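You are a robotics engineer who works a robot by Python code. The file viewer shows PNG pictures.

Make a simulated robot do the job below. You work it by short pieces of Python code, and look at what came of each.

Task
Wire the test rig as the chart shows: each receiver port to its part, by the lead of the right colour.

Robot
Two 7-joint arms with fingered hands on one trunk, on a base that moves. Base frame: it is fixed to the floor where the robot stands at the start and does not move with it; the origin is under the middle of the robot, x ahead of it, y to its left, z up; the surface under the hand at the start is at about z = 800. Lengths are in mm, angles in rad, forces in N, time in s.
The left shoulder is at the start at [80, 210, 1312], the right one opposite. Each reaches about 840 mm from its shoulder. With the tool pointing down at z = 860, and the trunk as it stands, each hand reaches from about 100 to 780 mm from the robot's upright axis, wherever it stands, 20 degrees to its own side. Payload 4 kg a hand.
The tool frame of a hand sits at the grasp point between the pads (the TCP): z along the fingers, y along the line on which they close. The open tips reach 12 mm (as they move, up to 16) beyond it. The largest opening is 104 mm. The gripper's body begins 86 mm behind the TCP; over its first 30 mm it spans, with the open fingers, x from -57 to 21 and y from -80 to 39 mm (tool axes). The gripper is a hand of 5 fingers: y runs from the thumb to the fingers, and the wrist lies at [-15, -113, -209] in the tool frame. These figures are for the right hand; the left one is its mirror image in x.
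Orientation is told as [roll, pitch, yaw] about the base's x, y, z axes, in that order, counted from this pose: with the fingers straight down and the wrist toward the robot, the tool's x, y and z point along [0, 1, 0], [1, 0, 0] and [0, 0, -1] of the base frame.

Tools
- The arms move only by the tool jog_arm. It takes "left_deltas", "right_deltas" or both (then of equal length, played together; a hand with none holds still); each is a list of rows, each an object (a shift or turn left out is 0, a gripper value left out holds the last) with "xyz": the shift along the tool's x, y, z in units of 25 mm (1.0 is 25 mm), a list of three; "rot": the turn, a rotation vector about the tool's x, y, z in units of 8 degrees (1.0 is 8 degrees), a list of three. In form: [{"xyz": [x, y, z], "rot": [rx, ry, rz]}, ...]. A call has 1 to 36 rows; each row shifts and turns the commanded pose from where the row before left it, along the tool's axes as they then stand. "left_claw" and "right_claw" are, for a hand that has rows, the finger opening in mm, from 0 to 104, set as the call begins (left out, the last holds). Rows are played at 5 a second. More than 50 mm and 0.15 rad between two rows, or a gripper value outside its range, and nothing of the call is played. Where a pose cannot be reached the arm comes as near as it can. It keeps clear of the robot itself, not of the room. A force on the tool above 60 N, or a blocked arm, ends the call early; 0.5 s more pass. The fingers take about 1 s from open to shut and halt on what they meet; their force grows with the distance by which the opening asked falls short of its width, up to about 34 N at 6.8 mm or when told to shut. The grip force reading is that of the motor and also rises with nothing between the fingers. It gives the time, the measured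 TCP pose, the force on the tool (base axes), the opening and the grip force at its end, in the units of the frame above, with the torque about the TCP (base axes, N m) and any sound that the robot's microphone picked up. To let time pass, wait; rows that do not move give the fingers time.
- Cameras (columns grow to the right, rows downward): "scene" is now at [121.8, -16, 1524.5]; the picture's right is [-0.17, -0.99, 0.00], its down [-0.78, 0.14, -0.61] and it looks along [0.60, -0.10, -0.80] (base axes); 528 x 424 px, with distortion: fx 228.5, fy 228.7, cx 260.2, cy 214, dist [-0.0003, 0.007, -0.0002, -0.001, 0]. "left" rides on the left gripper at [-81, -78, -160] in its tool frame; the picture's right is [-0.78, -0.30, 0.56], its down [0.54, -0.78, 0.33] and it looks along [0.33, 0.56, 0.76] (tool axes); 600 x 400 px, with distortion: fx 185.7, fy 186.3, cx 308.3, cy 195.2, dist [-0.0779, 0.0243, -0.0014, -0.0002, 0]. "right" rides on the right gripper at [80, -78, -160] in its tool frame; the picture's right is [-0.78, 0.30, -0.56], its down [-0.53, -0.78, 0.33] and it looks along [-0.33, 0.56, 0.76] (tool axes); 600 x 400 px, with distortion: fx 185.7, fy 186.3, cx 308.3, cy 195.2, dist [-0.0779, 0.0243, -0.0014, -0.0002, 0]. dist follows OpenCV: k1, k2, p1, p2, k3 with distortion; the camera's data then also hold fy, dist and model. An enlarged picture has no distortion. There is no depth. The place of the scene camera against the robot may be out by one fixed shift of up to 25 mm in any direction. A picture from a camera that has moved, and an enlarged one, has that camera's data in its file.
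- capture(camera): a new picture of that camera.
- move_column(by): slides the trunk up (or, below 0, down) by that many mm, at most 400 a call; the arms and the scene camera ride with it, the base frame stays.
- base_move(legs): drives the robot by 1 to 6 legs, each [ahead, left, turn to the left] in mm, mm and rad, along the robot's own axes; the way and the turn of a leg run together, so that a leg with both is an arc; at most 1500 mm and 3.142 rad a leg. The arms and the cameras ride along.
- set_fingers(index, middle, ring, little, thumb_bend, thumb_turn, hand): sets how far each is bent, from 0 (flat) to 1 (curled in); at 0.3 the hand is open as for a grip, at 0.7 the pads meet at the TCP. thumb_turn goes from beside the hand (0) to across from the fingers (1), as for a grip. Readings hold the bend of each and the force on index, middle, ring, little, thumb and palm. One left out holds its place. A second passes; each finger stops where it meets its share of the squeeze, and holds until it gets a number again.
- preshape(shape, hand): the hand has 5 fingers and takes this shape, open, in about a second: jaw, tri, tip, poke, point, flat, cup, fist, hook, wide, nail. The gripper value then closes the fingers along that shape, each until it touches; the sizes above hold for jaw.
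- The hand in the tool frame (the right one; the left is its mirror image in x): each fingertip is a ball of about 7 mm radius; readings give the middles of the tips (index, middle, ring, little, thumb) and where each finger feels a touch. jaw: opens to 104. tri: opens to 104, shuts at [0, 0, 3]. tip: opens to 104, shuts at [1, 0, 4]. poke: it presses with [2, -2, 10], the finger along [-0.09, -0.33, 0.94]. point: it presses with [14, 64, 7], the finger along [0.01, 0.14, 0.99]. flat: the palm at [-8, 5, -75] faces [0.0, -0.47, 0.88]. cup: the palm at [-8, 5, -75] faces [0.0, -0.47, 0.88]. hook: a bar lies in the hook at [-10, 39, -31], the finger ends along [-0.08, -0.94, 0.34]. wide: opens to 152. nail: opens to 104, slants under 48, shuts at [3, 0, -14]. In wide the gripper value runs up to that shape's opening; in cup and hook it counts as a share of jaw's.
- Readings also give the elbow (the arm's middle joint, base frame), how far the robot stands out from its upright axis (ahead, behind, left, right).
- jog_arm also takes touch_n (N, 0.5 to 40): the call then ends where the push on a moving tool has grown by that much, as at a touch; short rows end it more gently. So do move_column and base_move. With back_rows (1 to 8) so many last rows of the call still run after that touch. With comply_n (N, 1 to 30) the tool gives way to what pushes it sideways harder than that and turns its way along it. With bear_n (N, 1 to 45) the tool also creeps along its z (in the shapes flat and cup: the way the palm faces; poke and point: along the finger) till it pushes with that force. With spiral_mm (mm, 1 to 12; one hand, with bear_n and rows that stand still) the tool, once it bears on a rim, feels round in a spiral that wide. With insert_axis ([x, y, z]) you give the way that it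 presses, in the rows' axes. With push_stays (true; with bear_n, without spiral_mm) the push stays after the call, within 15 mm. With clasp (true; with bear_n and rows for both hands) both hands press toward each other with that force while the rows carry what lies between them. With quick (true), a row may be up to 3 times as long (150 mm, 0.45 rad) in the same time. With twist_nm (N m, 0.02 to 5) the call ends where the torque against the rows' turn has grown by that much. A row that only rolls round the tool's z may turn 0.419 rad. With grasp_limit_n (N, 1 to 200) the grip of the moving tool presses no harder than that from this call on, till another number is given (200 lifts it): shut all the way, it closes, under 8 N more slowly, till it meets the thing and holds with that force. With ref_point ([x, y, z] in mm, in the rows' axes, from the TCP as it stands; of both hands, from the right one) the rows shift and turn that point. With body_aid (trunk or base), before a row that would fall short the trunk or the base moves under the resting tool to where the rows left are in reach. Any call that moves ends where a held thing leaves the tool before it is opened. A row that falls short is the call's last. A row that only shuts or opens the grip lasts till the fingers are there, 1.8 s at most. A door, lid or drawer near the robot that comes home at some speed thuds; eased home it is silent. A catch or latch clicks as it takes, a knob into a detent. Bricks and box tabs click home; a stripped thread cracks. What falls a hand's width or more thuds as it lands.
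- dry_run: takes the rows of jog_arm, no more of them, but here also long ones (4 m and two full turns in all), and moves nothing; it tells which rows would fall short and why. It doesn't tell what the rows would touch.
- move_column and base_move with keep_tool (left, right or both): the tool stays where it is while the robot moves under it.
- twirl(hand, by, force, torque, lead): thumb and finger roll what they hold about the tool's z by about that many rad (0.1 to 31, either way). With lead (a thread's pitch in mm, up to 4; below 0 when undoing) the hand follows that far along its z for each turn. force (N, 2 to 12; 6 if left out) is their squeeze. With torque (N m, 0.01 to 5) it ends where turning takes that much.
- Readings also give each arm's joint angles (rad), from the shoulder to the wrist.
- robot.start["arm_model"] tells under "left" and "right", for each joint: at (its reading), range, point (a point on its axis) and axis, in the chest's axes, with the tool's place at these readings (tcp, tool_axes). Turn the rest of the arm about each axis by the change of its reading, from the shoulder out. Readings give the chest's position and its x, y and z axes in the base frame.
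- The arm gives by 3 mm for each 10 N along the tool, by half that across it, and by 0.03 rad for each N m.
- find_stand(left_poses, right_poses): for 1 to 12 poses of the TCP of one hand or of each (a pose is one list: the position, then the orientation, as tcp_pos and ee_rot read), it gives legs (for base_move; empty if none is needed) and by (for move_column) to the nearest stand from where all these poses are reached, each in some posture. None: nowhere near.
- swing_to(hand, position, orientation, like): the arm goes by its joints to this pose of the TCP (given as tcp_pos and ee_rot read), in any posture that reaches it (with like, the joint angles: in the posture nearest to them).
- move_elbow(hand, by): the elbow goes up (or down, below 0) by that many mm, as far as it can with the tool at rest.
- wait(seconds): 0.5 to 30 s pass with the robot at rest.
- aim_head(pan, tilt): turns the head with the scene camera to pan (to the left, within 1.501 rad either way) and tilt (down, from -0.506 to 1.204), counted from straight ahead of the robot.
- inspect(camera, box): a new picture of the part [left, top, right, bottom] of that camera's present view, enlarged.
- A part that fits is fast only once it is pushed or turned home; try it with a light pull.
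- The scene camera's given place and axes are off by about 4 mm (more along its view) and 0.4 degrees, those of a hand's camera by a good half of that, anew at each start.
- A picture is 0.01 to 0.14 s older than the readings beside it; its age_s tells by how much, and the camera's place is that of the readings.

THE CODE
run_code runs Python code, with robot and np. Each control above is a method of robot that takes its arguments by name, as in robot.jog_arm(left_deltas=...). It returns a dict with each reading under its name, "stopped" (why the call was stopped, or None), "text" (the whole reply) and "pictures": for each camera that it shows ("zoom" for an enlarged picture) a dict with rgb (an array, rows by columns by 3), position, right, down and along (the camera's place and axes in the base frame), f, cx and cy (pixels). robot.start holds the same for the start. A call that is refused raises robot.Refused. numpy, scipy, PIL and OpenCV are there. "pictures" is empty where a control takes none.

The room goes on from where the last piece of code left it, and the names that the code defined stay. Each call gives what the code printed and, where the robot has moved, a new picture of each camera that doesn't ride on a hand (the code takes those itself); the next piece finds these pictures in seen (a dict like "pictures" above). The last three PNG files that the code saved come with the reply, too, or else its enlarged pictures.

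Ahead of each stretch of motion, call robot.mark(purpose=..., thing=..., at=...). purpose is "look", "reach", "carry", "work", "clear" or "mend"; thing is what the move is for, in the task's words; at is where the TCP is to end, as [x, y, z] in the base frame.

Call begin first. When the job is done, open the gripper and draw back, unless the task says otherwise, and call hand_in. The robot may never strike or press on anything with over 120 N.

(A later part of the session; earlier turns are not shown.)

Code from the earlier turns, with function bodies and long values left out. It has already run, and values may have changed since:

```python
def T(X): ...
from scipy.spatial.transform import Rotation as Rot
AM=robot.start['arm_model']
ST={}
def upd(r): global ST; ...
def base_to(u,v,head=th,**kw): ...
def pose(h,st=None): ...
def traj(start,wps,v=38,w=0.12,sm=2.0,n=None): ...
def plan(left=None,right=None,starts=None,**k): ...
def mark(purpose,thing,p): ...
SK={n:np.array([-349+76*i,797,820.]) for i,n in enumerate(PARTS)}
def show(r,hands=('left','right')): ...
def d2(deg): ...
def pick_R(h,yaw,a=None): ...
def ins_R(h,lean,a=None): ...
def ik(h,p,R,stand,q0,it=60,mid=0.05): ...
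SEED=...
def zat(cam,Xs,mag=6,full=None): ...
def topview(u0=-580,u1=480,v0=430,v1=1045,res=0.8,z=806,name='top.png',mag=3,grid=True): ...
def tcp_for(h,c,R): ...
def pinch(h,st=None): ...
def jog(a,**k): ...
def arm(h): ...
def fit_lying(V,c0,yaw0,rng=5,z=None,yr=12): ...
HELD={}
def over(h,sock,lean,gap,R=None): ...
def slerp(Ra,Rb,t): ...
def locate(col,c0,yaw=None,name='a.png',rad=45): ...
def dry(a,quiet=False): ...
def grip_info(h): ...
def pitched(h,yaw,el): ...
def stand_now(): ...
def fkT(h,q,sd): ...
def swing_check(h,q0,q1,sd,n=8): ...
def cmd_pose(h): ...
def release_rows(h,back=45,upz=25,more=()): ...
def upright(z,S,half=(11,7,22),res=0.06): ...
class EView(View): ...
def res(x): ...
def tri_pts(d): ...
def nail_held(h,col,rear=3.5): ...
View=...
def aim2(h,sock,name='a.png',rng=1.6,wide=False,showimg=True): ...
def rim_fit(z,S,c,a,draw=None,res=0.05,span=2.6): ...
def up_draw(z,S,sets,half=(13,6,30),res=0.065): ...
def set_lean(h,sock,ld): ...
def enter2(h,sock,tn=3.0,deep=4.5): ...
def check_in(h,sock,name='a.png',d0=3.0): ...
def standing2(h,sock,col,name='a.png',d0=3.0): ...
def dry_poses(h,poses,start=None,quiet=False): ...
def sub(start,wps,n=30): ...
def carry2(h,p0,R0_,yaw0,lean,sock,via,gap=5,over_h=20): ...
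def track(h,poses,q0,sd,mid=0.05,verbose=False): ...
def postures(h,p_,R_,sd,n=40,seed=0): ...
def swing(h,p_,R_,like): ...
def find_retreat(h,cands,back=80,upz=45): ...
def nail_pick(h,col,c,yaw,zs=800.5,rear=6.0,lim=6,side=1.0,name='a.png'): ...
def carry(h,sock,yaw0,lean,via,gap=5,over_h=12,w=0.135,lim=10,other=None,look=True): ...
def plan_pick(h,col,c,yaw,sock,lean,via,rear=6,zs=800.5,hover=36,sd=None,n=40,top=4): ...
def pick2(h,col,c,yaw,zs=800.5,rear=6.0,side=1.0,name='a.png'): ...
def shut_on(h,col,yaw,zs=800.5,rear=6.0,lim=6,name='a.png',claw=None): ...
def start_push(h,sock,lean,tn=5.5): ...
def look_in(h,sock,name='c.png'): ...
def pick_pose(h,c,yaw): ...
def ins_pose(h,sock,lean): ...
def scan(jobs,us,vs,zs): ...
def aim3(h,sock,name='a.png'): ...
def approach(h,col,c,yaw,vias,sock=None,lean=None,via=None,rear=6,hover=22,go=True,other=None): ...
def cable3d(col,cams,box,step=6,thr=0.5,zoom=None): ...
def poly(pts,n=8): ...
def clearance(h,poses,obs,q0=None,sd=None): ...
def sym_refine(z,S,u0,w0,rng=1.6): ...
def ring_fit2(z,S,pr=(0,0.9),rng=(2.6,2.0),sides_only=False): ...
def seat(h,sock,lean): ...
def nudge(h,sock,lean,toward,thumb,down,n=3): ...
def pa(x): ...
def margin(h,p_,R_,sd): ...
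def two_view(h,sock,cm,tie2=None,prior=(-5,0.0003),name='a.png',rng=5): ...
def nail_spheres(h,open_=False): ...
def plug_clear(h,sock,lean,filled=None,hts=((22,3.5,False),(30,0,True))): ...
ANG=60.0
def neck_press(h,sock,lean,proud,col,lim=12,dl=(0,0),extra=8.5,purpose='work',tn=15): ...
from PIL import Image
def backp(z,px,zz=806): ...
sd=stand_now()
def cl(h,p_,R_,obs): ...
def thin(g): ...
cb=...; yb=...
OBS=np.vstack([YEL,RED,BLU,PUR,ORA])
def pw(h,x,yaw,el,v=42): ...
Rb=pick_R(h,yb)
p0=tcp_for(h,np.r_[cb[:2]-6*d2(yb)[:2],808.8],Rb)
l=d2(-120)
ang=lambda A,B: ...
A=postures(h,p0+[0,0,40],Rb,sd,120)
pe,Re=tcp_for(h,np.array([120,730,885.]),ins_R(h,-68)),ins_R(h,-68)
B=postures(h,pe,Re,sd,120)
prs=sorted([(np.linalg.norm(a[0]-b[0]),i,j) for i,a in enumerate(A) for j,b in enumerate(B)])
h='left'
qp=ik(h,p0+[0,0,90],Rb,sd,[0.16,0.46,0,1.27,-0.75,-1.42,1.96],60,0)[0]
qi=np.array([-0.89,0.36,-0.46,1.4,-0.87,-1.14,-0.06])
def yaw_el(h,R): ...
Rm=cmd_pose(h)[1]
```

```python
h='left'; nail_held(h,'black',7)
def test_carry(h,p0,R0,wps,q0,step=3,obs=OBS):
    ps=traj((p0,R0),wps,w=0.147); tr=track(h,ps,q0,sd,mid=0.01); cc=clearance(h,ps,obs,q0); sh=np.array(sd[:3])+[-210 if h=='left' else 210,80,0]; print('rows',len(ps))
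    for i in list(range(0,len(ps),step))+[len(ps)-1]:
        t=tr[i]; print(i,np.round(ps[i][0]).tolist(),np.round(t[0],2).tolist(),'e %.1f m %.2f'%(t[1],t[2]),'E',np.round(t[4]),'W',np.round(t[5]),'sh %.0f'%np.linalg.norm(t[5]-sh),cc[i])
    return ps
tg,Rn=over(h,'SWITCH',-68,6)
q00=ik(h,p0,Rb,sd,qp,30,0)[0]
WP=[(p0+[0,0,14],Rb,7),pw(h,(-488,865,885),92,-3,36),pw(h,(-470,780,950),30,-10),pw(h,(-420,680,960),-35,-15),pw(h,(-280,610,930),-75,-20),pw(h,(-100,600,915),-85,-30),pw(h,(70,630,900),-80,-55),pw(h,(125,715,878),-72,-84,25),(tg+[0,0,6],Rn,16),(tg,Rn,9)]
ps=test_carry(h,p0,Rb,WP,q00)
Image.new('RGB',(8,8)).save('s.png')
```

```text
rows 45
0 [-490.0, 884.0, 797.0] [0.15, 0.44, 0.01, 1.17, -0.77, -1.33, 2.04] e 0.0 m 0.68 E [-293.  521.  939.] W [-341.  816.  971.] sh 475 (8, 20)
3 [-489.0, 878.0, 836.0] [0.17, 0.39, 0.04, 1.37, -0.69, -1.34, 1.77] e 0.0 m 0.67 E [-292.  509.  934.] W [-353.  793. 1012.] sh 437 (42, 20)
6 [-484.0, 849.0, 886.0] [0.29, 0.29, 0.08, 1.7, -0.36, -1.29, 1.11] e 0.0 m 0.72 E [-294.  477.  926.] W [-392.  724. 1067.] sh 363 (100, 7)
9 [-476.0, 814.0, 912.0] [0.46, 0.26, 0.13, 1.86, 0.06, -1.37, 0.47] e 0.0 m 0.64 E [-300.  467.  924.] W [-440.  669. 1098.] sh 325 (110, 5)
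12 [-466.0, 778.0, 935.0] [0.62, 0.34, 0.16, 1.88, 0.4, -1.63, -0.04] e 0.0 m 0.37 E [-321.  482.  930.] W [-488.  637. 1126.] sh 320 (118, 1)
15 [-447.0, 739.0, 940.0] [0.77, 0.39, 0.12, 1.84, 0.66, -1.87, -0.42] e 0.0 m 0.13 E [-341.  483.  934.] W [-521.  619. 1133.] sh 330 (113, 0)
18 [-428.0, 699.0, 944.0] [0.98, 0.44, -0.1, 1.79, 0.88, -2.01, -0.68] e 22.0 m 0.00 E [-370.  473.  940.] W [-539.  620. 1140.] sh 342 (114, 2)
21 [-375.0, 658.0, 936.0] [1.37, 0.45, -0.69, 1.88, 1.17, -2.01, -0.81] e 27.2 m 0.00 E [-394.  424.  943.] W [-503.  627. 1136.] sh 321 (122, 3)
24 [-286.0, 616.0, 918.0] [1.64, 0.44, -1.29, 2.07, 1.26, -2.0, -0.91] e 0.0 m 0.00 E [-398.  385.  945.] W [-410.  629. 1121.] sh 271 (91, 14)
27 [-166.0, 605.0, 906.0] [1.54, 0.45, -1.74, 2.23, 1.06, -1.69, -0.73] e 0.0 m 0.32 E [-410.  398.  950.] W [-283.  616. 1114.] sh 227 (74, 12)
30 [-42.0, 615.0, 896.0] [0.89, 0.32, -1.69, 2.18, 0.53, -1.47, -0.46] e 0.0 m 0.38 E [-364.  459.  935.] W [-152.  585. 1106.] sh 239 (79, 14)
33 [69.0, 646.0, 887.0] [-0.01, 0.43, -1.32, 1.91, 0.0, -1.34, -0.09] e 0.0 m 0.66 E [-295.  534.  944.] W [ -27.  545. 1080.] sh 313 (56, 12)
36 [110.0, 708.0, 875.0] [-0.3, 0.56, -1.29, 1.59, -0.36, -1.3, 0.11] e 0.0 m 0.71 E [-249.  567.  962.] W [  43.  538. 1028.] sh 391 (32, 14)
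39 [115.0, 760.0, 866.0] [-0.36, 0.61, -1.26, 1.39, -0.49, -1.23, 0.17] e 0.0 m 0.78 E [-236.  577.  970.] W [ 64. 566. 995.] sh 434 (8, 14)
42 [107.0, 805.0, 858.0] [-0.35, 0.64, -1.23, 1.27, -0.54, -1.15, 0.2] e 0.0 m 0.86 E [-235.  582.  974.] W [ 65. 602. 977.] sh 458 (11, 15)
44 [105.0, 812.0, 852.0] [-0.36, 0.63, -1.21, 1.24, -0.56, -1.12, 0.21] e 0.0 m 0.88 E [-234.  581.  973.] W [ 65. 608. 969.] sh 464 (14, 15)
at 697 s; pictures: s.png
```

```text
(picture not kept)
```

```python
h='left'; sh=np.array(sd[:3])+[-210,80,0]
def mkWP(x,start,end,XS,v=36):
    w_=list(start)
    for X,(yw,el,ro) in zip(XS,x.reshape(-1,3)):
        R=pitched(h,yw,el); R=Rot.from_rotvec(np.radians(ro)*(R@np.array([-np.sin(np.radians(ANG)),0,np.cos(np.radians(ANG))]))).as_matrix()@R if False else R
        w_.append((tcp_for(h,np.array(X,float),R),R,v))
    return w_+list(end)
XS=[(-485,850,895),(-460,750,935),(-390,660,930),(-260,615,915),(-100,610,905),(65,635,895)]
start=[(p0+[0,0,14],Rb,7)]; end=[pw(h,(125,715,878),-72,-84,25),(tg+[0,0,6],Rn,16),(tg,Rn,9)]
def cost(x):
    ps=traj((p0,Rb),mkWP(x,start,end,XS),w=0.147); tr=track(h,ps,q00,sd,mid=0.01)
    m=np.array([t[2] for t in tr]); d=np.array([np.linalg.norm(t[5]-sh) for t in tr]); e=max(t[1] for t in tr); fw=np.array([t[5][1] for t in tr])
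    return len(ps)*0.02+np.sum(np.maximum(0.35-m,0)**2)*3+np.sum(np.maximum(245-d,0)**2)*2e-4+e*0.02+np.sum(np.maximum(540-fw,0)**2)*2e-4
x=np.array([[85,-8,0],[35,-25,0],[-15,-35,0],[-60,-35,0],[-80,-38,0],[-80,-58,0]],float).ravel(); best=cost(x); rs=np.random.RandomState(0); print(best)
import time; t0=time.time()
while time.time()-t0<40:
    x2=x+rs.randn(len(x))*rs.choice([3,8])*(rs.rand(len(x))<0.4); c_=cost(x2)
    if c_<=best: x,best=x2,c_
print(best,x.reshape(-1,3)[:,:2].round())
WP=mkWP(x,start,end,XS); ps=test_carry(h,p0,Rb,WP,q00); XO=x.copy()
Image.new('RGB',(8,8)).save('s.png')
```

```text
6.663455821274429
4.138518644540779 [[ 92. -24.]
 [ 22. -35.]
 [-16. -31.]
 [-47. -22.]
 [-79. -25.]
 [-79. -51.]]
rows 44
0 [-490.0, 884.0, 797.0] [0.15, 0.44, 0.01, 1.17, -0.77, -1.33, 2.04] e 0.0 m 0.68 E [-293.  521.  939.] W [-341.  816.  971.] sh 475 (8, 20)
3 [-489.0, 875.0, 828.0] [0.15, 0.46, 0.05, 1.28, -0.72, -1.43, 1.78] e 0.0 m 0.58 E [-293.  527.  941.] W [-350.  813. 1012.] sh 454 (33, 20)
6 [-484.0, 845.0, 880.0] [0.18, 0.53, 0.07, 1.44, -0.64, -1.64, 1.18] e 0.0 m 0.36 E [-300.  546.  950.] W [-370.  805. 1085.] sh 422 (91, 20)
9 [-477.0, 810.0, 896.0] [0.24, 0.38, 0.08, 1.72, -0.48, -1.57, 0.68] e 0.0 m 0.43 E [-297.  504.  933.] W [-378.  740. 1102.] sh 359 (98, 6)
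12 [-469.0, 774.0, 911.0] [0.34, 0.28, 0.1, 1.93, -0.22, -1.55, 0.16] e 0.0 m 0.45 E [-295.  473.  925.] W [-398.  680. 1118.] sh 308 (112, 21)
15 [-449.0, 731.0, 920.0] [0.46, 0.19, 0.16, 2.08, 0.12, -1.65, -0.34] e 0.0 m 0.36 E [-290.  449.  921.] W [-419.  623. 1130.] sh 267 (117, 2)
18 [-402.0, 674.0, 916.0] [0.57, 0.06, 0.23, 2.2, 0.51, -1.82, -0.75] e 0.0 m 0.18 E [-272.  416.  918.] W [-431.  564. 1126.] sh 234 (102, 3)
21 [-313.0, 634.0, 907.0] [0.52, -0.06, 0.18, 2.27, 0.7, -1.97, -0.91] e 0.0 m 0.03 E [-254.  383.  921.] W [-401.  559. 1115.] sh 217 (104, 3)
24 [-209.0, 614.0, 897.0] [0.28, -0.14, 0.0, 2.28, 0.71, -1.94, -0.91] e 0.0 m 0.07 E [-259.  354.  925.] W [-327.  586. 1103.] sh 213 (56, 14)
27 [-102.0, 613.0, 891.0] [-0.0, -0.04, -0.26, 2.17, 0.61, -1.81, -0.81] e 0.0 m 0.20 E [-281.  384.  920.] W [-220.  618. 1098.] sh 242 (90, 13)
30 [3.0, 631.0, 885.0] [-0.28, 0.07, -0.53, 2.06, 0.24, -1.48, -0.57] e 0.0 m 0.50 E [-285.  421.  919.] W [-103.  585. 1094.] sh 272 (50, 12)
33 [82.0, 669.0, 879.0] [-0.49, 0.25, -0.7, 1.81, -0.2, -1.28, -0.31] e 0.0 m 0.73 E [-259.  473.  925.] W [  -6.  552. 1067.] sh 337 (44, 14)
36 [117.0, 728.0, 871.0] [-0.62, 0.38, -0.78, 1.48, -0.63, -1.16, -0.07] e 0.0 m 0.85 E [-230.  502.  936.] W [  58.  544. 1010.] sh 414 (25, 14)
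39 [112.0, 776.0, 864.0] [-0.59, 0.43, -0.76, 1.35, -0.7, -1.08, -0.03] e 0.0 m 0.93 E [-225.  514.  940.] W [ 64. 579. 989.] sh 442 (5, 14)
42 [105.0, 811.0, 854.0] [-0.57, 0.47, -0.74, 1.24, -0.75, -1.01, 0.02] e 0.0 m 1.00 E [-222.  523.  944.] W [ 65. 608. 971.] sh 463 (13, 15)
43 [105.0, 812.0, 852.0] [-0.57, 0.47, -0.74, 1.24, -0.75, -1.0, 0.03] e 0.0 m 1.01 E [-222.  523.  944.] W [ 65. 608. 969.] sh 464 (14, 15)
at 697 s; pictures: s.png
```

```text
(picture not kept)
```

```python
sd=(-20,255,1219,0); sh=np.array(sd[:3])+[-210,80,0]
q00=ik(h,p0,Rb,sd,qp,30,0)[0]
XS=[(-485,850,895),(-460,750,935),(-390,660,930),(-260,615,915),(-100,610,905),(65,635,895)]
x=np.array([[88,-8,0],[45,-25,0],[5,-40,0],[-30,-52,0],[-55,-64,0],[-68,-78,0]],float).ravel()
end=[pw(h,(125,715,878),-68,-88,25),(tg+[0,0,6],Rn,16),(tg,Rn,9)]
WP=mkWP(x,start,end,XS); ps=test_carry(h,p0,Rb,WP,q00)
for hh,pr in (('left',ins_pose('left','FAN',-90)),('left',ins_pose('left','FAN',-80)),('left',pick_pose('left',(-448,920),90)),('right',ins_pose('right','P8',-60)),('right',ins_pose('right','P9',-60)),('right',pick_pose('right',(-100,590),215)),('right',pick_pose('right',(40,610),215))): print(hh,'%.2f'%margin(hh,*pr,sd)[0])
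Image.new('RGB',(8,8)).save('s.png')
```

```text
rows 42
0 [-490.0, 884.0, 797.0] [0.22, 0.77, 0.01, 0.66, -0.8, -1.16, 2.12] e 0.0 m 0.63 E [-273.  524.  991.] W [-341.  816.  971.] sh 553 (8, 20)
3 [-488.0, 874.0, 832.0] [0.23, 0.7, 0.05, 0.91, -0.72, -1.21, 1.82] e 0.0 m 0.80 E [-270.  507.  978.] W [-351.  795. 1010.] sh 519 (39, 20)
6 [-481.0, 835.0, 888.0] [0.31, 0.6, 0.07, 1.31, -0.46, -1.3, 1.12] e 0.0 m 0.70 E [-275.  478.  960.] W [-380.  734. 1079.] sh 449 (96, 7)
9 [-468.0, 779.0, 909.0] [0.41, 0.5, 0.06, 1.58, -0.23, -1.42, 0.54] e 0.0 m 0.59 E [-279.  449.  946.] W [-396.  673. 1110.] sh 392 (105, 5)
12 [-443.0, 725.0, 919.0] [0.49, 0.39, 0.03, 1.8, -0.04, -1.53, 0.07] e 0.0 m 0.47 E [-276.  418.  934.] W [-393.  618. 1126.] sh 339 (120, 0)
15 [-405.0, 674.0, 917.0] [0.55, 0.22, -0.01, 2.02, 0.11, -1.58, -0.36] e 0.0 m 0.43 E [-255.  372.  922.] W [-369.  562. 1125.] sh 283 (109, 3)
18 [-332.0, 640.0, 910.0] [0.51, -0.03, -0.08, 2.23, 0.19, -1.52, -0.68] e 0.0 m 0.34 E [-218.  307.  920.] W [-314.  517. 1113.] sh 226 (113, 4)
21 [-241.0, 619.0, 901.0] [0.36, -0.28, -0.22, 2.35, 0.13, -1.34, -0.89] e 0.0 m 0.22 E [-198.  235.  937.] W [-246.  484. 1098.] sh 193 (72, 3)
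24 [-135.0, 619.0, 896.0] [0.15, -0.37, -0.49, 2.31, -0.16, -1.14, -0.83] e 0.0 m 0.26 E [-221.  209.  945.] W [-161.  470. 1081.] sh 205 (89, 0)
27 [-31.0, 631.0, 891.0] [0.04, -0.2, -0.81, 2.1, -0.47, -1.09, -0.59] e 0.0 m 0.46 E [-242.  258.  928.] W [ -70.  467. 1060.] sh 261 (70, 0)
30 [64.0, 655.0, 886.0] [-0.1, 0.16, -1.04, 1.81, -0.57, -1.15, -0.26] e 0.0 m 0.75 E [-244.  372.  921.] W [  15.  476. 1035.] sh 337 (63, 1)
33 [109.0, 712.0, 875.0] [-0.26, 0.41, -1.02, 1.51, -0.6, -1.1, -0.08] e 0.0 m 0.91 E [-219.  443.  940.] W [  66.  517. 1005.] sh 408 (37, 14)
36 [114.0, 761.0, 867.0] [-0.28, 0.5, -0.98, 1.35, -0.59, -0.99, -0.04] e 0.0 m 1.02 E [-210.  466.  951.] W [ 73. 560. 988.] sh 443 (9, 14)
39 [107.0, 805.0, 858.0] [-0.25, 0.56, -0.96, 1.22, -0.58, -0.87, -0.03] e 0.0 m 1.13 E [-209.  481.  959.] W [ 66. 602. 976.] sh 467 (11, 15)
41 [105.0, 812.0, 852.0] [-0.26, 0.56, -0.95, 1.19, -0.59, -0.85, -0.02] e 0.0 m 1.15 E [-208.  483.  960.] W [ 65. 608. 969.] sh 474 (14, 15)
left 0.60
left 0.56
left 0.60
right 0.54
right 0.48
right 0.60
right 0.56
at 697 s; pictures: s.png
```

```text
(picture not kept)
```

```python
h='left'; Rm=cmd_pose(h)[1]; Rs=slerp(Rm,pick_R(h,-110),0.25)
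a,end_=release_rows(h,back=55,upz=35,more=[(tcp_for(h,np.array([-385,705,995.]),Rs),Rs,36)]); print(len(a['left_deltas']))
if dry(a,True):
    mark('clear','yellow lead',end_[0]); r=jog(a,left_claw=21); arm(h)
    if not r['stopped']:
        mark('reach','black lead',p0); r=base_to(-20,255); sd=stand_now(); print(sd)
        qp=ik(h,p0+[0,0,90],Rb,sd,qp,60,0)[0]; q0=np.array(ST['left_joint angles']); print(np.round(qp,2))
        for t in np.linspace(0,1,11):
            p_,R_,P=fkT(h,(1-t)*q0+t*qp,sd); print(np.round(p_),cl(h,p_,R_,OBS))
topview(-600,330,430,1000,0.8)
```

```text
14
t 700.9 stopped: None
  left T [-380.6  713.5  985.8] rot [0.663, -0.046, -2.302] F [-0.7  0.1  0.1] w 21.6 gf 0.0
  left q [1.66, 1.53, -1.77, 1.68, 2.46, -1.29, -2.48] elbow [-567.7  370.4 1209.1]
leg [-80.  -41.3] -0.0013087292951607932
t 702.6 stopped: None
  left T [-337.1  633.8  987.2] rot [0.661, -0.05, -2.308] F [ 0.4  0.3 -0.2] w 21.6 gf 0.0
  right T [373.8 597.6 937.2] rot [-1.044, -0.028, 1.304] F [ 0.9 -0.1 -0.6] w 21.5 gf 0.0
base [-23.3 255.8   0. ] -15.2406773504799
(np.float64(-25.892046910149816), np.float64(256.1505303298502), np.float64(1218.3), np.float64(-0.4406773504798969))
[ 0.2  0.8  0.   0.9 -0.7 -1.4  1.9]
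[-342.  633.  987.] (167, [-199.0, 741.0, 943.0])
[-368.  684.  983.] (137, [-342.0, 800.0, 895.0])
[-391.  739.  994.] (107, [-342.0, 800.0, 895.0])
[-409.  791. 1012.] (111, [-265.0, 836.0, 973.0])
[-422.  835. 1028.] (134, [-275.0, 841.0, 961.0])
[-432.  870. 1035.] (165, [-278.0, 843.0, 957.0])
[-442.  898. 1028.] (170, [-278.0, 843.0, 957.0])
[-454.  915. 1005.] (168, [-278.0, 843.0, 957.0])
[-467.  920.  970.] (161, [-342.0, 800.0, 895.0])
[-480.  909.  927.] (110, [-256.0, 830.0, 985.0])
[-490.  884.  885.] (51, [-256.0, 830.0, 985.0])
at 703 s; pictures: scene, top.png
```

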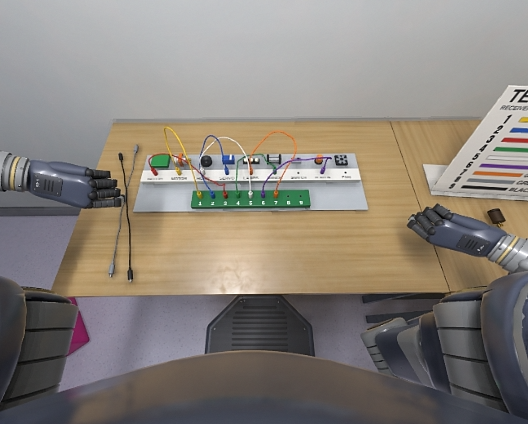

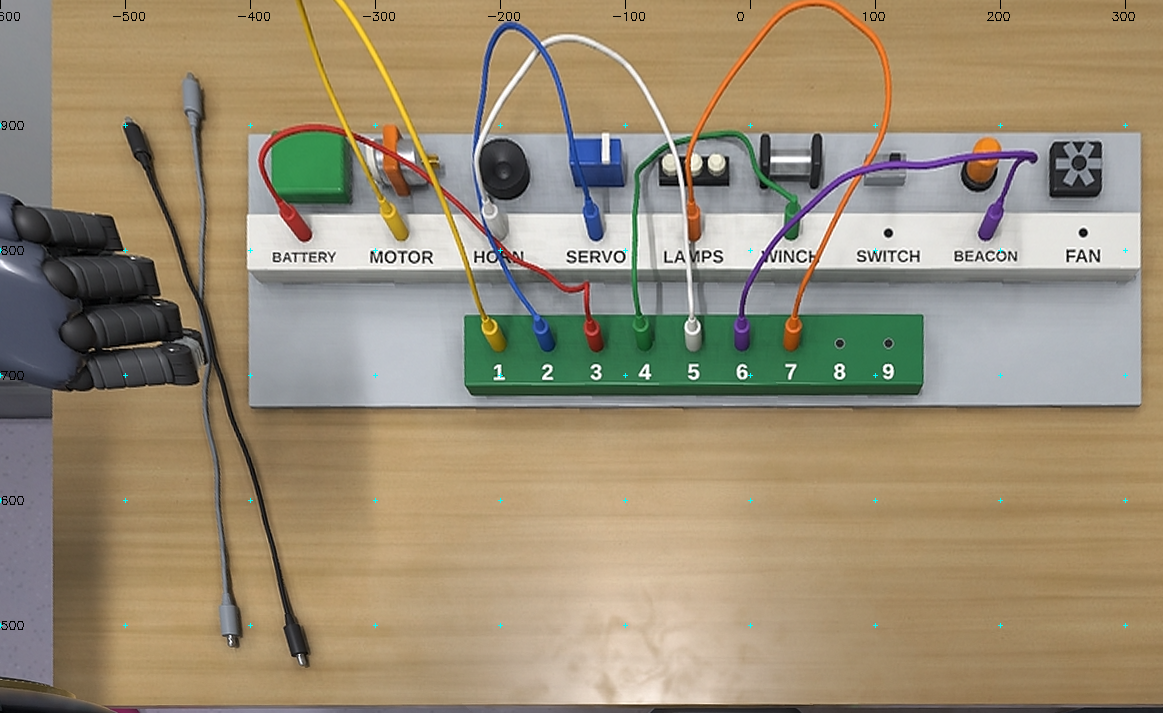

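```python
h='left'; cb,yb=locate('black',cb,yb,name=None); Rb=pick_R(h,yb); p0=tcp_for(h,np.r_[cb[:2]-6*d2(yb)[:2],808.8],Rb)
hv=p0+[0,0,42]; qp=ik(h,hv,Rb,sd,qp,60,0)[0]
mark('reach','black lead',hv); r=swing(h,hv,Rb,qp); print(pose(h)[0]-hv)
if not r['stopped']:
    V=View(zat(h,[cb],5),'black'); c2,y2,sc=fit_lying(V,cb,yb,5,z=806.7,yr=6); print(c2,y2,sc); Image.fromarray(V.overlay(c2,d2(y2),400,90)).save('c.png')
```

```text
black at [-489.3  885.2  806.8] yaw 111.1 score 0.43
t 708.6 stopped: None
  left T [-488.7  885.2  838.5] rot [-0.523, 0.001, 1.679] F [-0.1  0.1 -0.2] w 21.6 gf 0.0
  left q [0.24, 0.75, 0.0, 0.84, -0.75, -1.26, 2.0] elbow [-274.9  523.6  984.6]
[0.4 1.1 1.4]
[-492.8  888.1  806.7] 110.94911695098989 0.23525646240880732
at 709 s; pictures: scene, c.png
```

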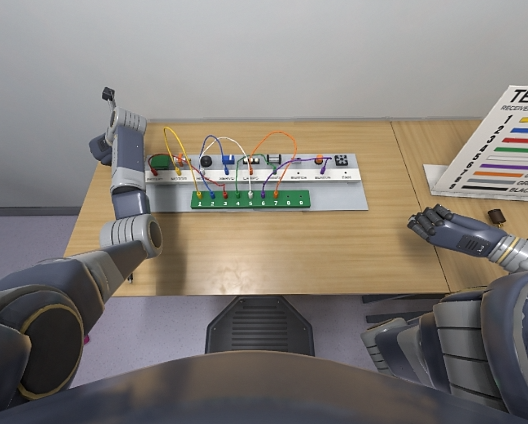

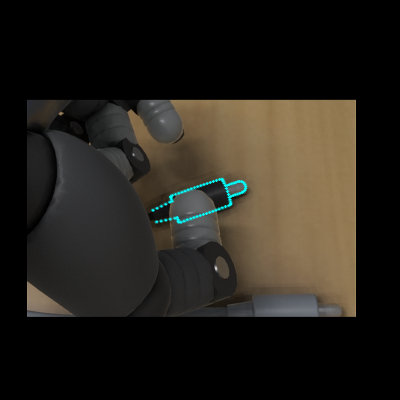

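```python
z=zat(h,[cb],6); V=EView(z,'black'); c3,y3,sc=fit_lying(V,cb,yb,5,z=806.7,yr=6); print(c3,y3,sc)
def bright(im,g=0.55): return (255*(np.asarray(im)/255.)**g).astype(np.uint8)
z2=dict(z); z2['rgb']=bright(z['rgb']); V2=EView(z2,'black'); c4,y4,sc=fit_lying(V2,cb,yb,5,z=806.7,yr=6); print(c4,y4,sc)
Image.fromarray(np.hstack([V2.overlay(cb,d2(yb),420,32),V2.overlay(c4,d2(y4),420,32)])).save('c.png')
Image.fromarray(z2['rgb']).save('b.png')
```

```text
[-492.8  888.2  806.7] 111.02270467120269 0.44019761784673755
[-492.8  888.2  806.7] 110.99950311070936 0.4711698906001827
at 709 s; pictures: c.png, b.png
```

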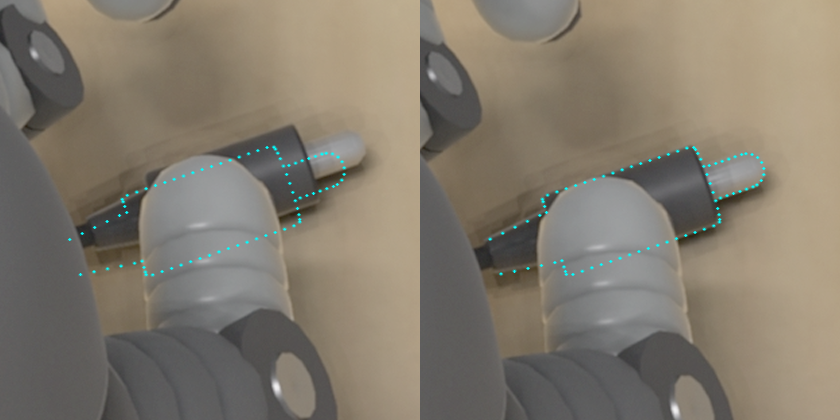

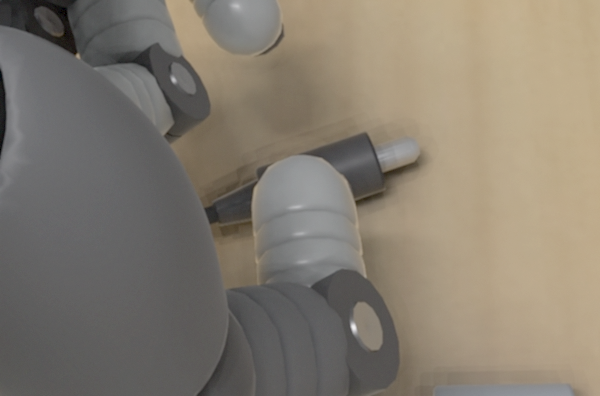

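```python
def pick3(h,col,c2,y2,zs=800.5,rear=6.0,side=1.0,name='a.png'):
    R=pick_R(h,y2); g=c2-rear*d2(y2)+side*R[:,1]; g[2]=zs+9.3; w_=[(tcp_for(h,g,R),R,4.5)]
    if pinch(h)[2]>g[2]+13: w_=[(tcp_for(h,g+[0,0,11],R),R,9)]+w_
    mark('reach',col+' lead',tcp_for(h,g,R)); r=robot.jog_arm(**plan(**{h:w_},sm=1,w=0.13)); upd(r); print(' down: pinch',pinch(h),'want',g,r[h+'_finger forces'],r.get(h+'_touch'))
    if r['stopped'] or max(r[h+'_finger forces'])>3.0: show(r,[h]); return None
    return y2 if shut_on(h,col,y2,zs,rear,name=name) else None
y=pick3('left','black',c4,y4); print(y)
Image.fromarray(bright(Image.open('a.png'))).save('a.png')
```

```text
down: pinch [-490.9  880.9  809.7] want [-491.6  882.3  809.8] [0.0, 0.1, 0.0, 0.0, 0.0, 0.0] None
 on table: pinch [-490.9  880.8  808.2] [1.7, 0.0, 0.1, 0.0, 0.4, 0.0] [[3.1, 21.2, -8.1], None, None, None, [1.9, -21.3, -7.2]]
 shut: pinch [-491.2  881.1  807.7]
 grip left: w 7.1 f [6.6, 0.0, 0.1, 0.1, 5.7, 0.0] sep 21.3 | idx tip[ -4.2   8.2 -13.8] al -1.2 dn 1.5 y -2.5 ang 31 | thb tip[ -2.8 -13.  -15. ] al -0.1 dn 1.1 y 5.1 ang 12
  held: rear 6.9 yaw off -2.6 score 0.43
110.99950311070936
at 712 s; pictures: scene, a.png
```

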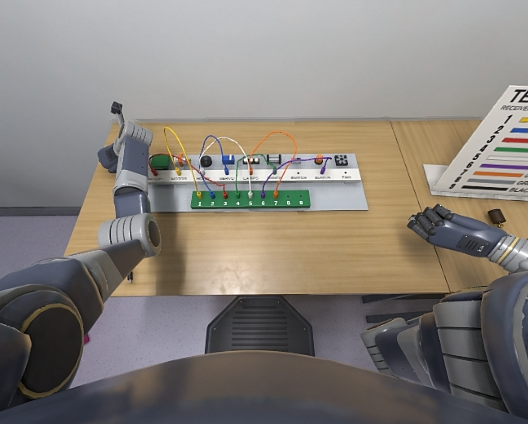

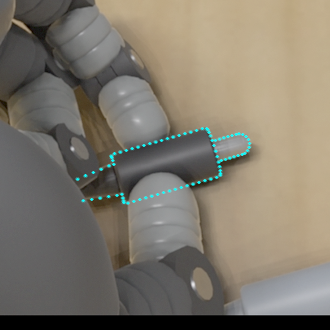

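```python
h='left'; sd=stand_now(); sh=np.array(sd[:3])+[-210,80,0]; q00=np.array(ST['left_joint angles']); p0=pose(h)[0]; Rb=cmd_pose(h)[1]
tg,Rn=over(h,'SWITCH',-68,6)
XS=[(-485,850,895),(-460,750,935),(-390,665,935),(-260,625,920),(-100,615,910),(65,640,898)]
start=[(p0+[0,0,14],Rb,7)]; end=[pw(h,(125,718,880),-68,-87,25),(tg+[0,0,7],Rn,16),(tg,Rn,9)]
x=np.array([[88,-10,0],[35,-25,0],[-10,-32,0],[-45,-35,0],[-68,-45,0],[-72,-68,0]],float).ravel()
def cost(x):
    ps=traj((p0,Rb),mkWP(x,start,end,XS),w=0.147); tr=track(h,ps,q00,sd,mid=0.01)
    m=np.array([t[2] for t in tr]); d=np.array([np.linalg.norm(t[5]-sh) for t in tr]); e=max(t[1] for t in tr); fw=np.array([t[5][1] for t in tr])
    return len(ps)*0.03+np.sum(np.maximum(0.35-m,0)**2)*3+np.sum(np.maximum(260-d,0)**2)*2e-4+e*0.02+np.sum(np.maximum(sd[1]+220-fw,0)**2)*2e-4
best=cost(x); t0=time.time(); print(best)
while time.time()-t0<2.5:
    x2=x+rs.randn(len(x))*rs.choice([3,6])*(rs.rand(len(x))<0.4); c_=cost(x2)
    if c_<best: x,best=x2,c_
print(best,x.reshape(-1,3)[:,:2].round())
WP=mkWP(x,start,end,XS); ps=test_carry(h,p0,Rb,WP,q00)
print(dry_poses(h,sub((p0,Rb),WP,34)))
Image.new('RGB',(8,8)).save('s.png')
```

```text
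2.2520862803920845
1.8737775781630002 [[ 93. -10.]
 [ 28. -22.]
 [-12. -37.]
 [-42. -36.]
 [-67. -39.]
 [-83. -67.]]
rows 43
0 [-493.0, 886.0, 796.0] [0.24, 0.76, -0.0, 0.68, -0.79, -1.16, 2.11] e 0.0 m 0.65 E [-277.  524.  988.] W [-345.  816.  969.] sh 551 (9, 20)
3 [-490.0, 873.0, 836.0] [0.24, 0.7, 0.04, 0.94, -0.71, -1.24, 1.79] e 0.0 m 0.76 E [-274.  510.  976.] W [-354.  797. 1017.] sh 517 (43, 20)
6 [-481.0, 833.0, 888.0] [0.31, 0.59, 0.06, 1.33, -0.47, -1.33, 1.11] e 0.0 m 0.68 E [-277.  480.  958.] W [-378.  736. 1080.] sh 446 (96, 7)
9 [-471.0, 794.0, 903.0] [0.43, 0.49, 0.07, 1.56, -0.16, -1.35, 0.54] e 0.0 m 0.66 E [-283.  450.  945.] W [-407.  676. 1100.] sh 399 (103, 5)
12 [-461.0, 755.0, 918.0] [0.57, 0.48, 0.06, 1.67, 0.13, -1.49, 0.01] e 0.0 m 0.52 E [-296.  439.  943.] W [-439.  633. 1122.] sh 374 (118, 1)
15 [-427.0, 708.0, 921.0] [0.65, 0.37, 0.01, 1.84, 0.31, -1.61, -0.4] e 0.0 m 0.40 E [-287.  408.  932.] W [-427.  589. 1127.] sh 330 (107, 2)
18 [-377.0, 662.0, 919.0] [0.71, 0.24, -0.05, 2.02, 0.45, -1.73, -0.76] e 0.0 m 0.27 E [-267.  375.  922.] W [-398.  550. 1129.] sh 284 (105, 3)
21 [-278.0, 633.0, 908.0] [0.65, 0.09, -0.15, 2.14, 0.58, -1.81, -0.93] e 0.0 m 0.20 E [-240.  341.  918.] W [-343.  540. 1118.] sh 252 (77, 3)
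24 [-173.0, 623.0, 901.0] [0.47, 0.01, -0.34, 2.18, 0.53, -1.74, -0.93] e 0.0 m 0.27 E [-232.  320.  918.] W [-261.  550. 1110.] sh 241 (66, 12)
27 [-67.0, 626.0, 895.0] [0.25, 0.02, -0.56, 2.13, 0.37, -1.54, -0.88] e 0.0 m 0.43 E [-241.  324.  918.] W [-163.  551. 1100.] sh 255 (86, 3)
30 [37.0, 646.0, 889.0] [0.01, 0.1, -0.78, 1.98, 0.06, -1.21, -0.78] e 0.0 m 0.59 E [-247.  351.  919.] W [ -60.  528. 1073.] sh 296 (57, 12)
33 [95.0, 695.0, 881.0] [-0.22, 0.29, -0.87, 1.68, -0.37, -1.05, -0.38] e 0.0 m 0.89 E [-232.  412.  928.] W [  26.  525. 1033.] sh 370 (41, 12)
36 [117.0, 749.0, 871.0] [-0.36, 0.45, -0.86, 1.38, -0.61, -1.01, -0.1] e 0.0 m 1.00 E [-205.  453.  943.] W [ 75. 550. 996.] sh 436 (13, 14)
39 [108.0, 795.0, 863.0] [-0.32, 0.51, -0.84, 1.26, -0.6, -0.89, -0.1] e 0.0 m 1.12 E [-204.  468.  950.] W [ 68. 592. 982.] sh 460 (8, 14)
42 [105.0, 813.0, 852.0] [-0.32, 0.53, -0.83, 1.19, -0.62, -0.83, -0.07] e 0.0 m 1.15 E [-203.  473.  953.] W [ 65. 609. 970.] sh 474 (14, 15)
42 [105.0, 813.0, 852.0] [-0.32, 0.53, -0.83, 1.19, -0.62, -0.83, -0.07] e 0.0 m 1.15 E [-203.  473.  953.] W [ 65. 609. 970.] sh 474 (14, 15)
 dry: every row is in reach
True
at 712 s; pictures: scene, s.png
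```

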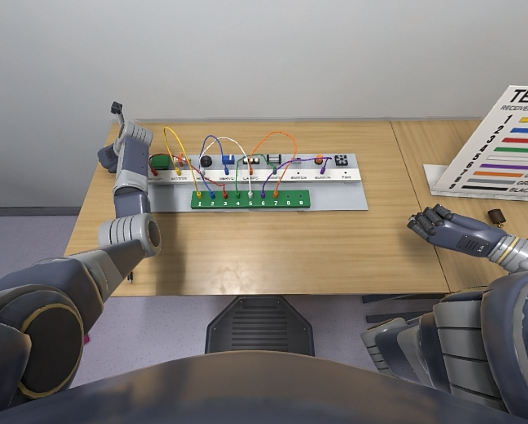

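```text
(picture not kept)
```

```python
st=cmd_pose(h); a=plan(left=WP[:7],starts={h:st},w=0.145); print(len(a['left_deltas']))
if len(a['left_deltas'])<=36 and dry(a,True):
    mark('carry','black lead to SWITCH',tg); r=jog(a,grasp_limit_n=7); grip_info(h); arm(h); print(pose(h)[0]-WP[6][0])
topview(-600,330,430,1000,0.8)
z=zat(h,[pinch(h)],3); Image.fromarray(bright(z['rgb'])).save('b.png')
```

```text
33
t 720.2 stopped: None
  left T [ 65.8 654.2 887.2] rot [0.643, 0.0, -1.701] F [0.1 0.  0.4] w 5.3 gf 2.9
 grip left: w 5.3 f [3.4, 0.1, 0.0, 0.1, 3.8, 0.0] sep 22.8 | idx tip[ -3.9   9.7 -13. ] al -0.3 dn 1.5 y -5.5 ang 15 | thb tip[ -2.8 -13.  -15. ] al 0.1 dn 2.4 y 6.4 ang 20
  left q [-0.02, 0.14, -0.85, 1.91, -0.01, -1.13, -0.74] elbow [-244.1  365.   920.8]
[ 1.8  3.6 -0.9]
at 721 s; pictures: scene, top.png, b.png
```

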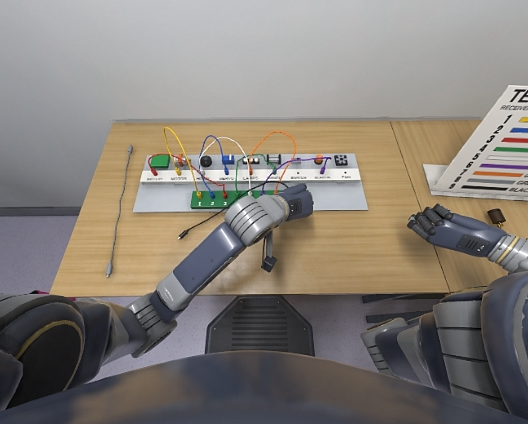

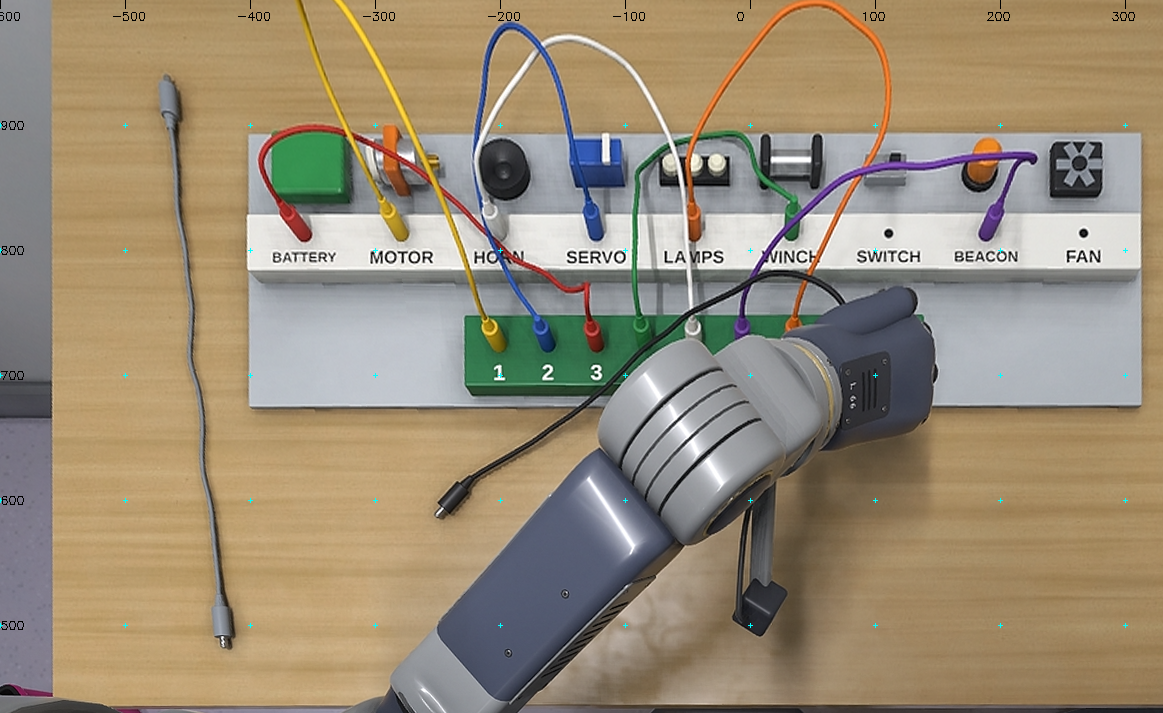

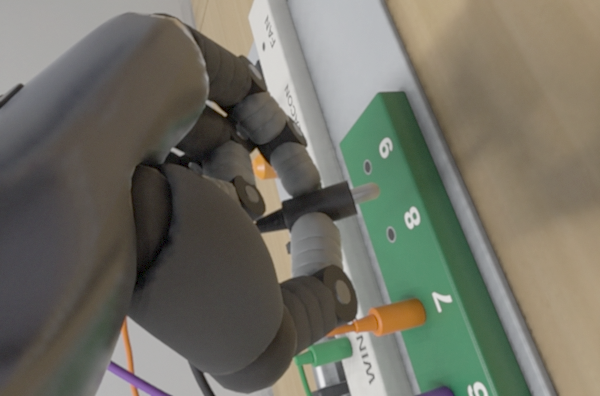

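```python
h='left'; st=cmd_pose(h); tg,Rn=over(h,'SWITCH',-68,7)
W2=[pw(h,(190,600,895),-80,-76,30),pw(h,(140,705,882),-70,-88,28),(tg+[0,0,7],Rn,16),(tg,Rn,9)]
ps=test_carry(h,*st,W2,np.array(ST['left_joint angles']),step=2)
a=plan(left=W2,starts={h:st},w=0.135); print(len(a['left_deltas']))
print('right hand',pose('right')[0])
if dry(a,True):
    mark('carry','black lead to SWITCH',tg); r=jog(a,grasp_limit_n=7); grip_info(h); arm(h); print(pose(h)[0]-tg); HELD[h]['leanh']=-68
    if not r['stopped'] and ST['left_finger forces'][0]>1: aim3(h,'SWITCH'); Image.fromarray(bright(Image.open('a.png'),0.7)).save('a.png')
z=robot.inspect(camera='scene',box=[170,110,370,270])['pictures']['zoom']; Image.fromarray(z['rgb']).save('b.png')
```

```text
rows 18
0 [73.0, 652.0, 887.0] [-0.05, 0.17, -0.86, 1.88, -0.04, -1.13, -0.69] e 0.0 m 0.68 E [-246.  377.  921.] W [ -24.  523. 1063.] sh 320 (61, 12)
2 [121.0, 635.0, 887.0] [-0.24, 0.28, -0.92, 1.78, -0.22, -1.14, -0.41] e 0.0 m 0.78 E [-231.  410.  927.] W [  28.  494. 1055.] sh 346 (87, 12)
4 [173.0, 619.0, 887.0] [-0.46, 0.43, -0.94, 1.62, -0.36, -1.19, -0.16] e 0.0 m 0.81 E [-196.  445.  941.] W [  85.  464. 1045.] sh 384 (116, 12)
6 [169.0, 651.0, 883.0] [-0.47, 0.45, -0.94, 1.53, -0.47, -1.17, -0.11] e 0.0 m 0.84 E [-192.  450.  943.] W [  95.  477. 1029.] sh 405 (92, 12)
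8 [145.0, 700.0, 878.0] [-0.41, 0.45, -0.93, 1.46, -0.58, -1.1, -0.08] e 0.0 m 0.91 E [-199.  452.  943.] W [  89.  508. 1008.] sh 421 (49, 12)
10 [130.0, 736.0, 873.0] [-0.37, 0.46, -0.91, 1.39, -0.62, -1.03, -0.07] e 0.0 m 0.98 E [-202.  457.  945.] W [ 83. 537. 996.] sh 435 (28, 12)
12 [120.0, 766.0, 868.0] [-0.34, 0.49, -0.89, 1.33, -0.61, -0.96, -0.08] e 0.0 m 1.05 E [-204.  464.  948.] W [ 76. 565. 989.] sh 448 (5, 14)
14 [111.0, 795.0, 863.0] [-0.31, 0.52, -0.87, 1.26, -0.6, -0.89, -0.08] e 0.0 m 1.11 E [-205.  472.  952.] W [ 69. 593. 982.] sh 461 (6, 14)
16 [105.0, 813.0, 856.0] [-0.3, 0.54, -0.86, 1.2, -0.6, -0.84, -0.07] e 0.0 m 1.16 E [-205.  477.  955.] W [ 65. 609. 973.] sh 473 (13, 15)
17 [105.0, 813.0, 853.0] [-0.3, 0.54, -0.86, 1.19, -0.61, -0.84, -0.06] e 0.0 m 1.16 E [-205.  477.  954.] W [ 65. 609. 971.] sh 474 (14, 15)
18
right hand [374.6 596.4 938.2]
t 726.1 stopped: None
  left T [103.9 812.  855. ] rot [1.051, -0.002, -1.44] F [0.4 0.2 0. ] w 5.3 gf 3.0
 grip left: w 5.3 f [3.1, 0.0, 0.1, 0.0, 3.4, 0.1] sep 22.8 | idx tip[ -3.9   9.7 -13. ] al 0.1 dn 1.1 y -5.5 ang 11 | thb tip[ -2.8 -13.  -15. ] al 0.2 dn 1.8 y 6.5 ang 16
  left q [-0.27, 0.53, -0.9, 1.22, -0.61, -0.85, -0.05] elbow [-206.5  477.1  954.9]
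[-0.8 -1.1  1.6]
  tie [-1.9  0.1  1.3] score 0.62
  fit along,side,lean [-0.9 -1.6 -2.1] score 0.56 | rim lean -3.9 score 0.49 dz 0.2
  tip - socket: side -3.1 depth -3.0 up 9.6; lever 28.0
at 728 s; pictures: scene, a.png, b.png
```

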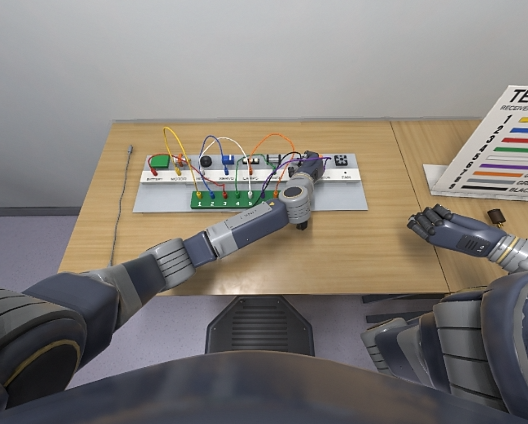

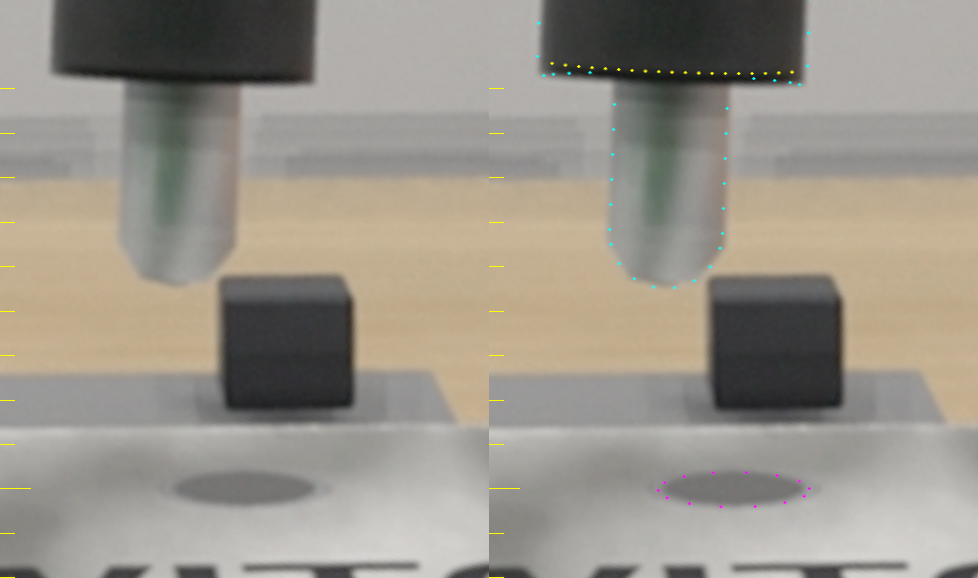

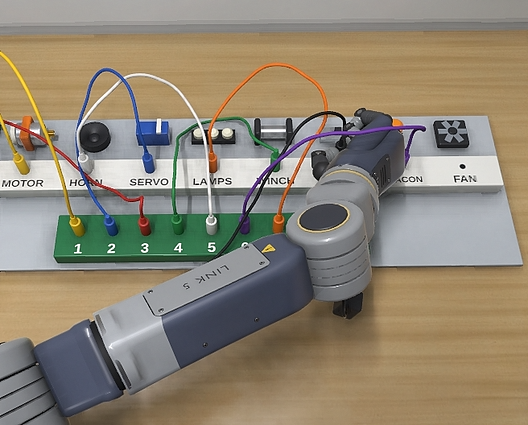

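```python
S=SK['SWITCH']; z=zat('right',[S+[0,0,10]],6); print(T(z['position'])); Image.fromarray(bright(upright(z,S,(25,10,36),0.1),0.8)).save('b.png')
```

```text
[449.6 418.6 946.6]
at 732 s; pictures: b.png
```

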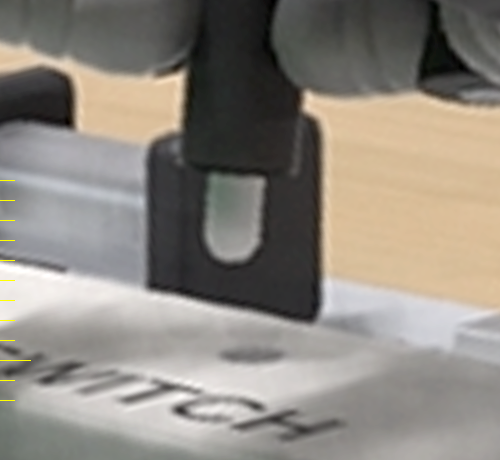

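```python
h='left'; H=HELD[h]; e1,e2=H['e']; print(e1,e2,H['off'],H['lean'])
SK0={k:v.copy() for k,v in SK.items()}
SK['SWITCH']=SK0['SWITCH']-3.2*e2
aim3(h,'SWITCH',name='s.png'); print(H['off'])
r=enter2(h,'SWITCH',tn=3)
pr=look_in(h,'SWITCH'); Image.fromarray(bright(Image.open('c.png'),0.7)).save('c.png')
S=SK0['SWITCH']; z=zat('right',[S+[0,0,10]],6); Image.fromarray(bright(upright(z,S,(25,10,46),0.1),0.8)).save('b.png')
```

```text
[ 1.  -0.1  0. ] [ 0.1  1.  -0. ] [-3.3 -2.8  9.6] (np.float64(-2.0975977323017596), -3.8563059711618646)
  tie [-1.8  0.1  2. ] score 0.55
  fit along,side,lean [-0.  -1.7 -2.3] score 0.57 | rim lean -10.4 score 0.51 dz 0.0
  tip - socket: side -3.2 depth -1.5 up 8.8; lever 29.0
[-3.3 -1.3  8.8]
t 738.0 stopped: None
  left T [105.8 807.7 842.8] rot [1.034, -0.033, -1.438] F [ 1.2 -0.1  2.2] w 5.4 gf 4.1
 grip left: w 5.4 f [3.9, 0.0, 0.0, 0.0, 3.7, 0.0] sep 21.5 | idx tip[ -2.8   8.4 -13.3] al -0.0 dn 2.9 y -5.4 ang 28 | thb tip[ -2.8 -13.  -15. ] al 1.0 dn 1.7 y 6.2 ang 16
  in by 3.4, moved [  1.9  -4.3 -12.2] planned [  2.1  -2.  -13.4]
  seen: proud 5.2 side 0.5 pin leans 0.9 score 0.58
at 739 s; pictures: scene, s.png, c.png, b.png
```

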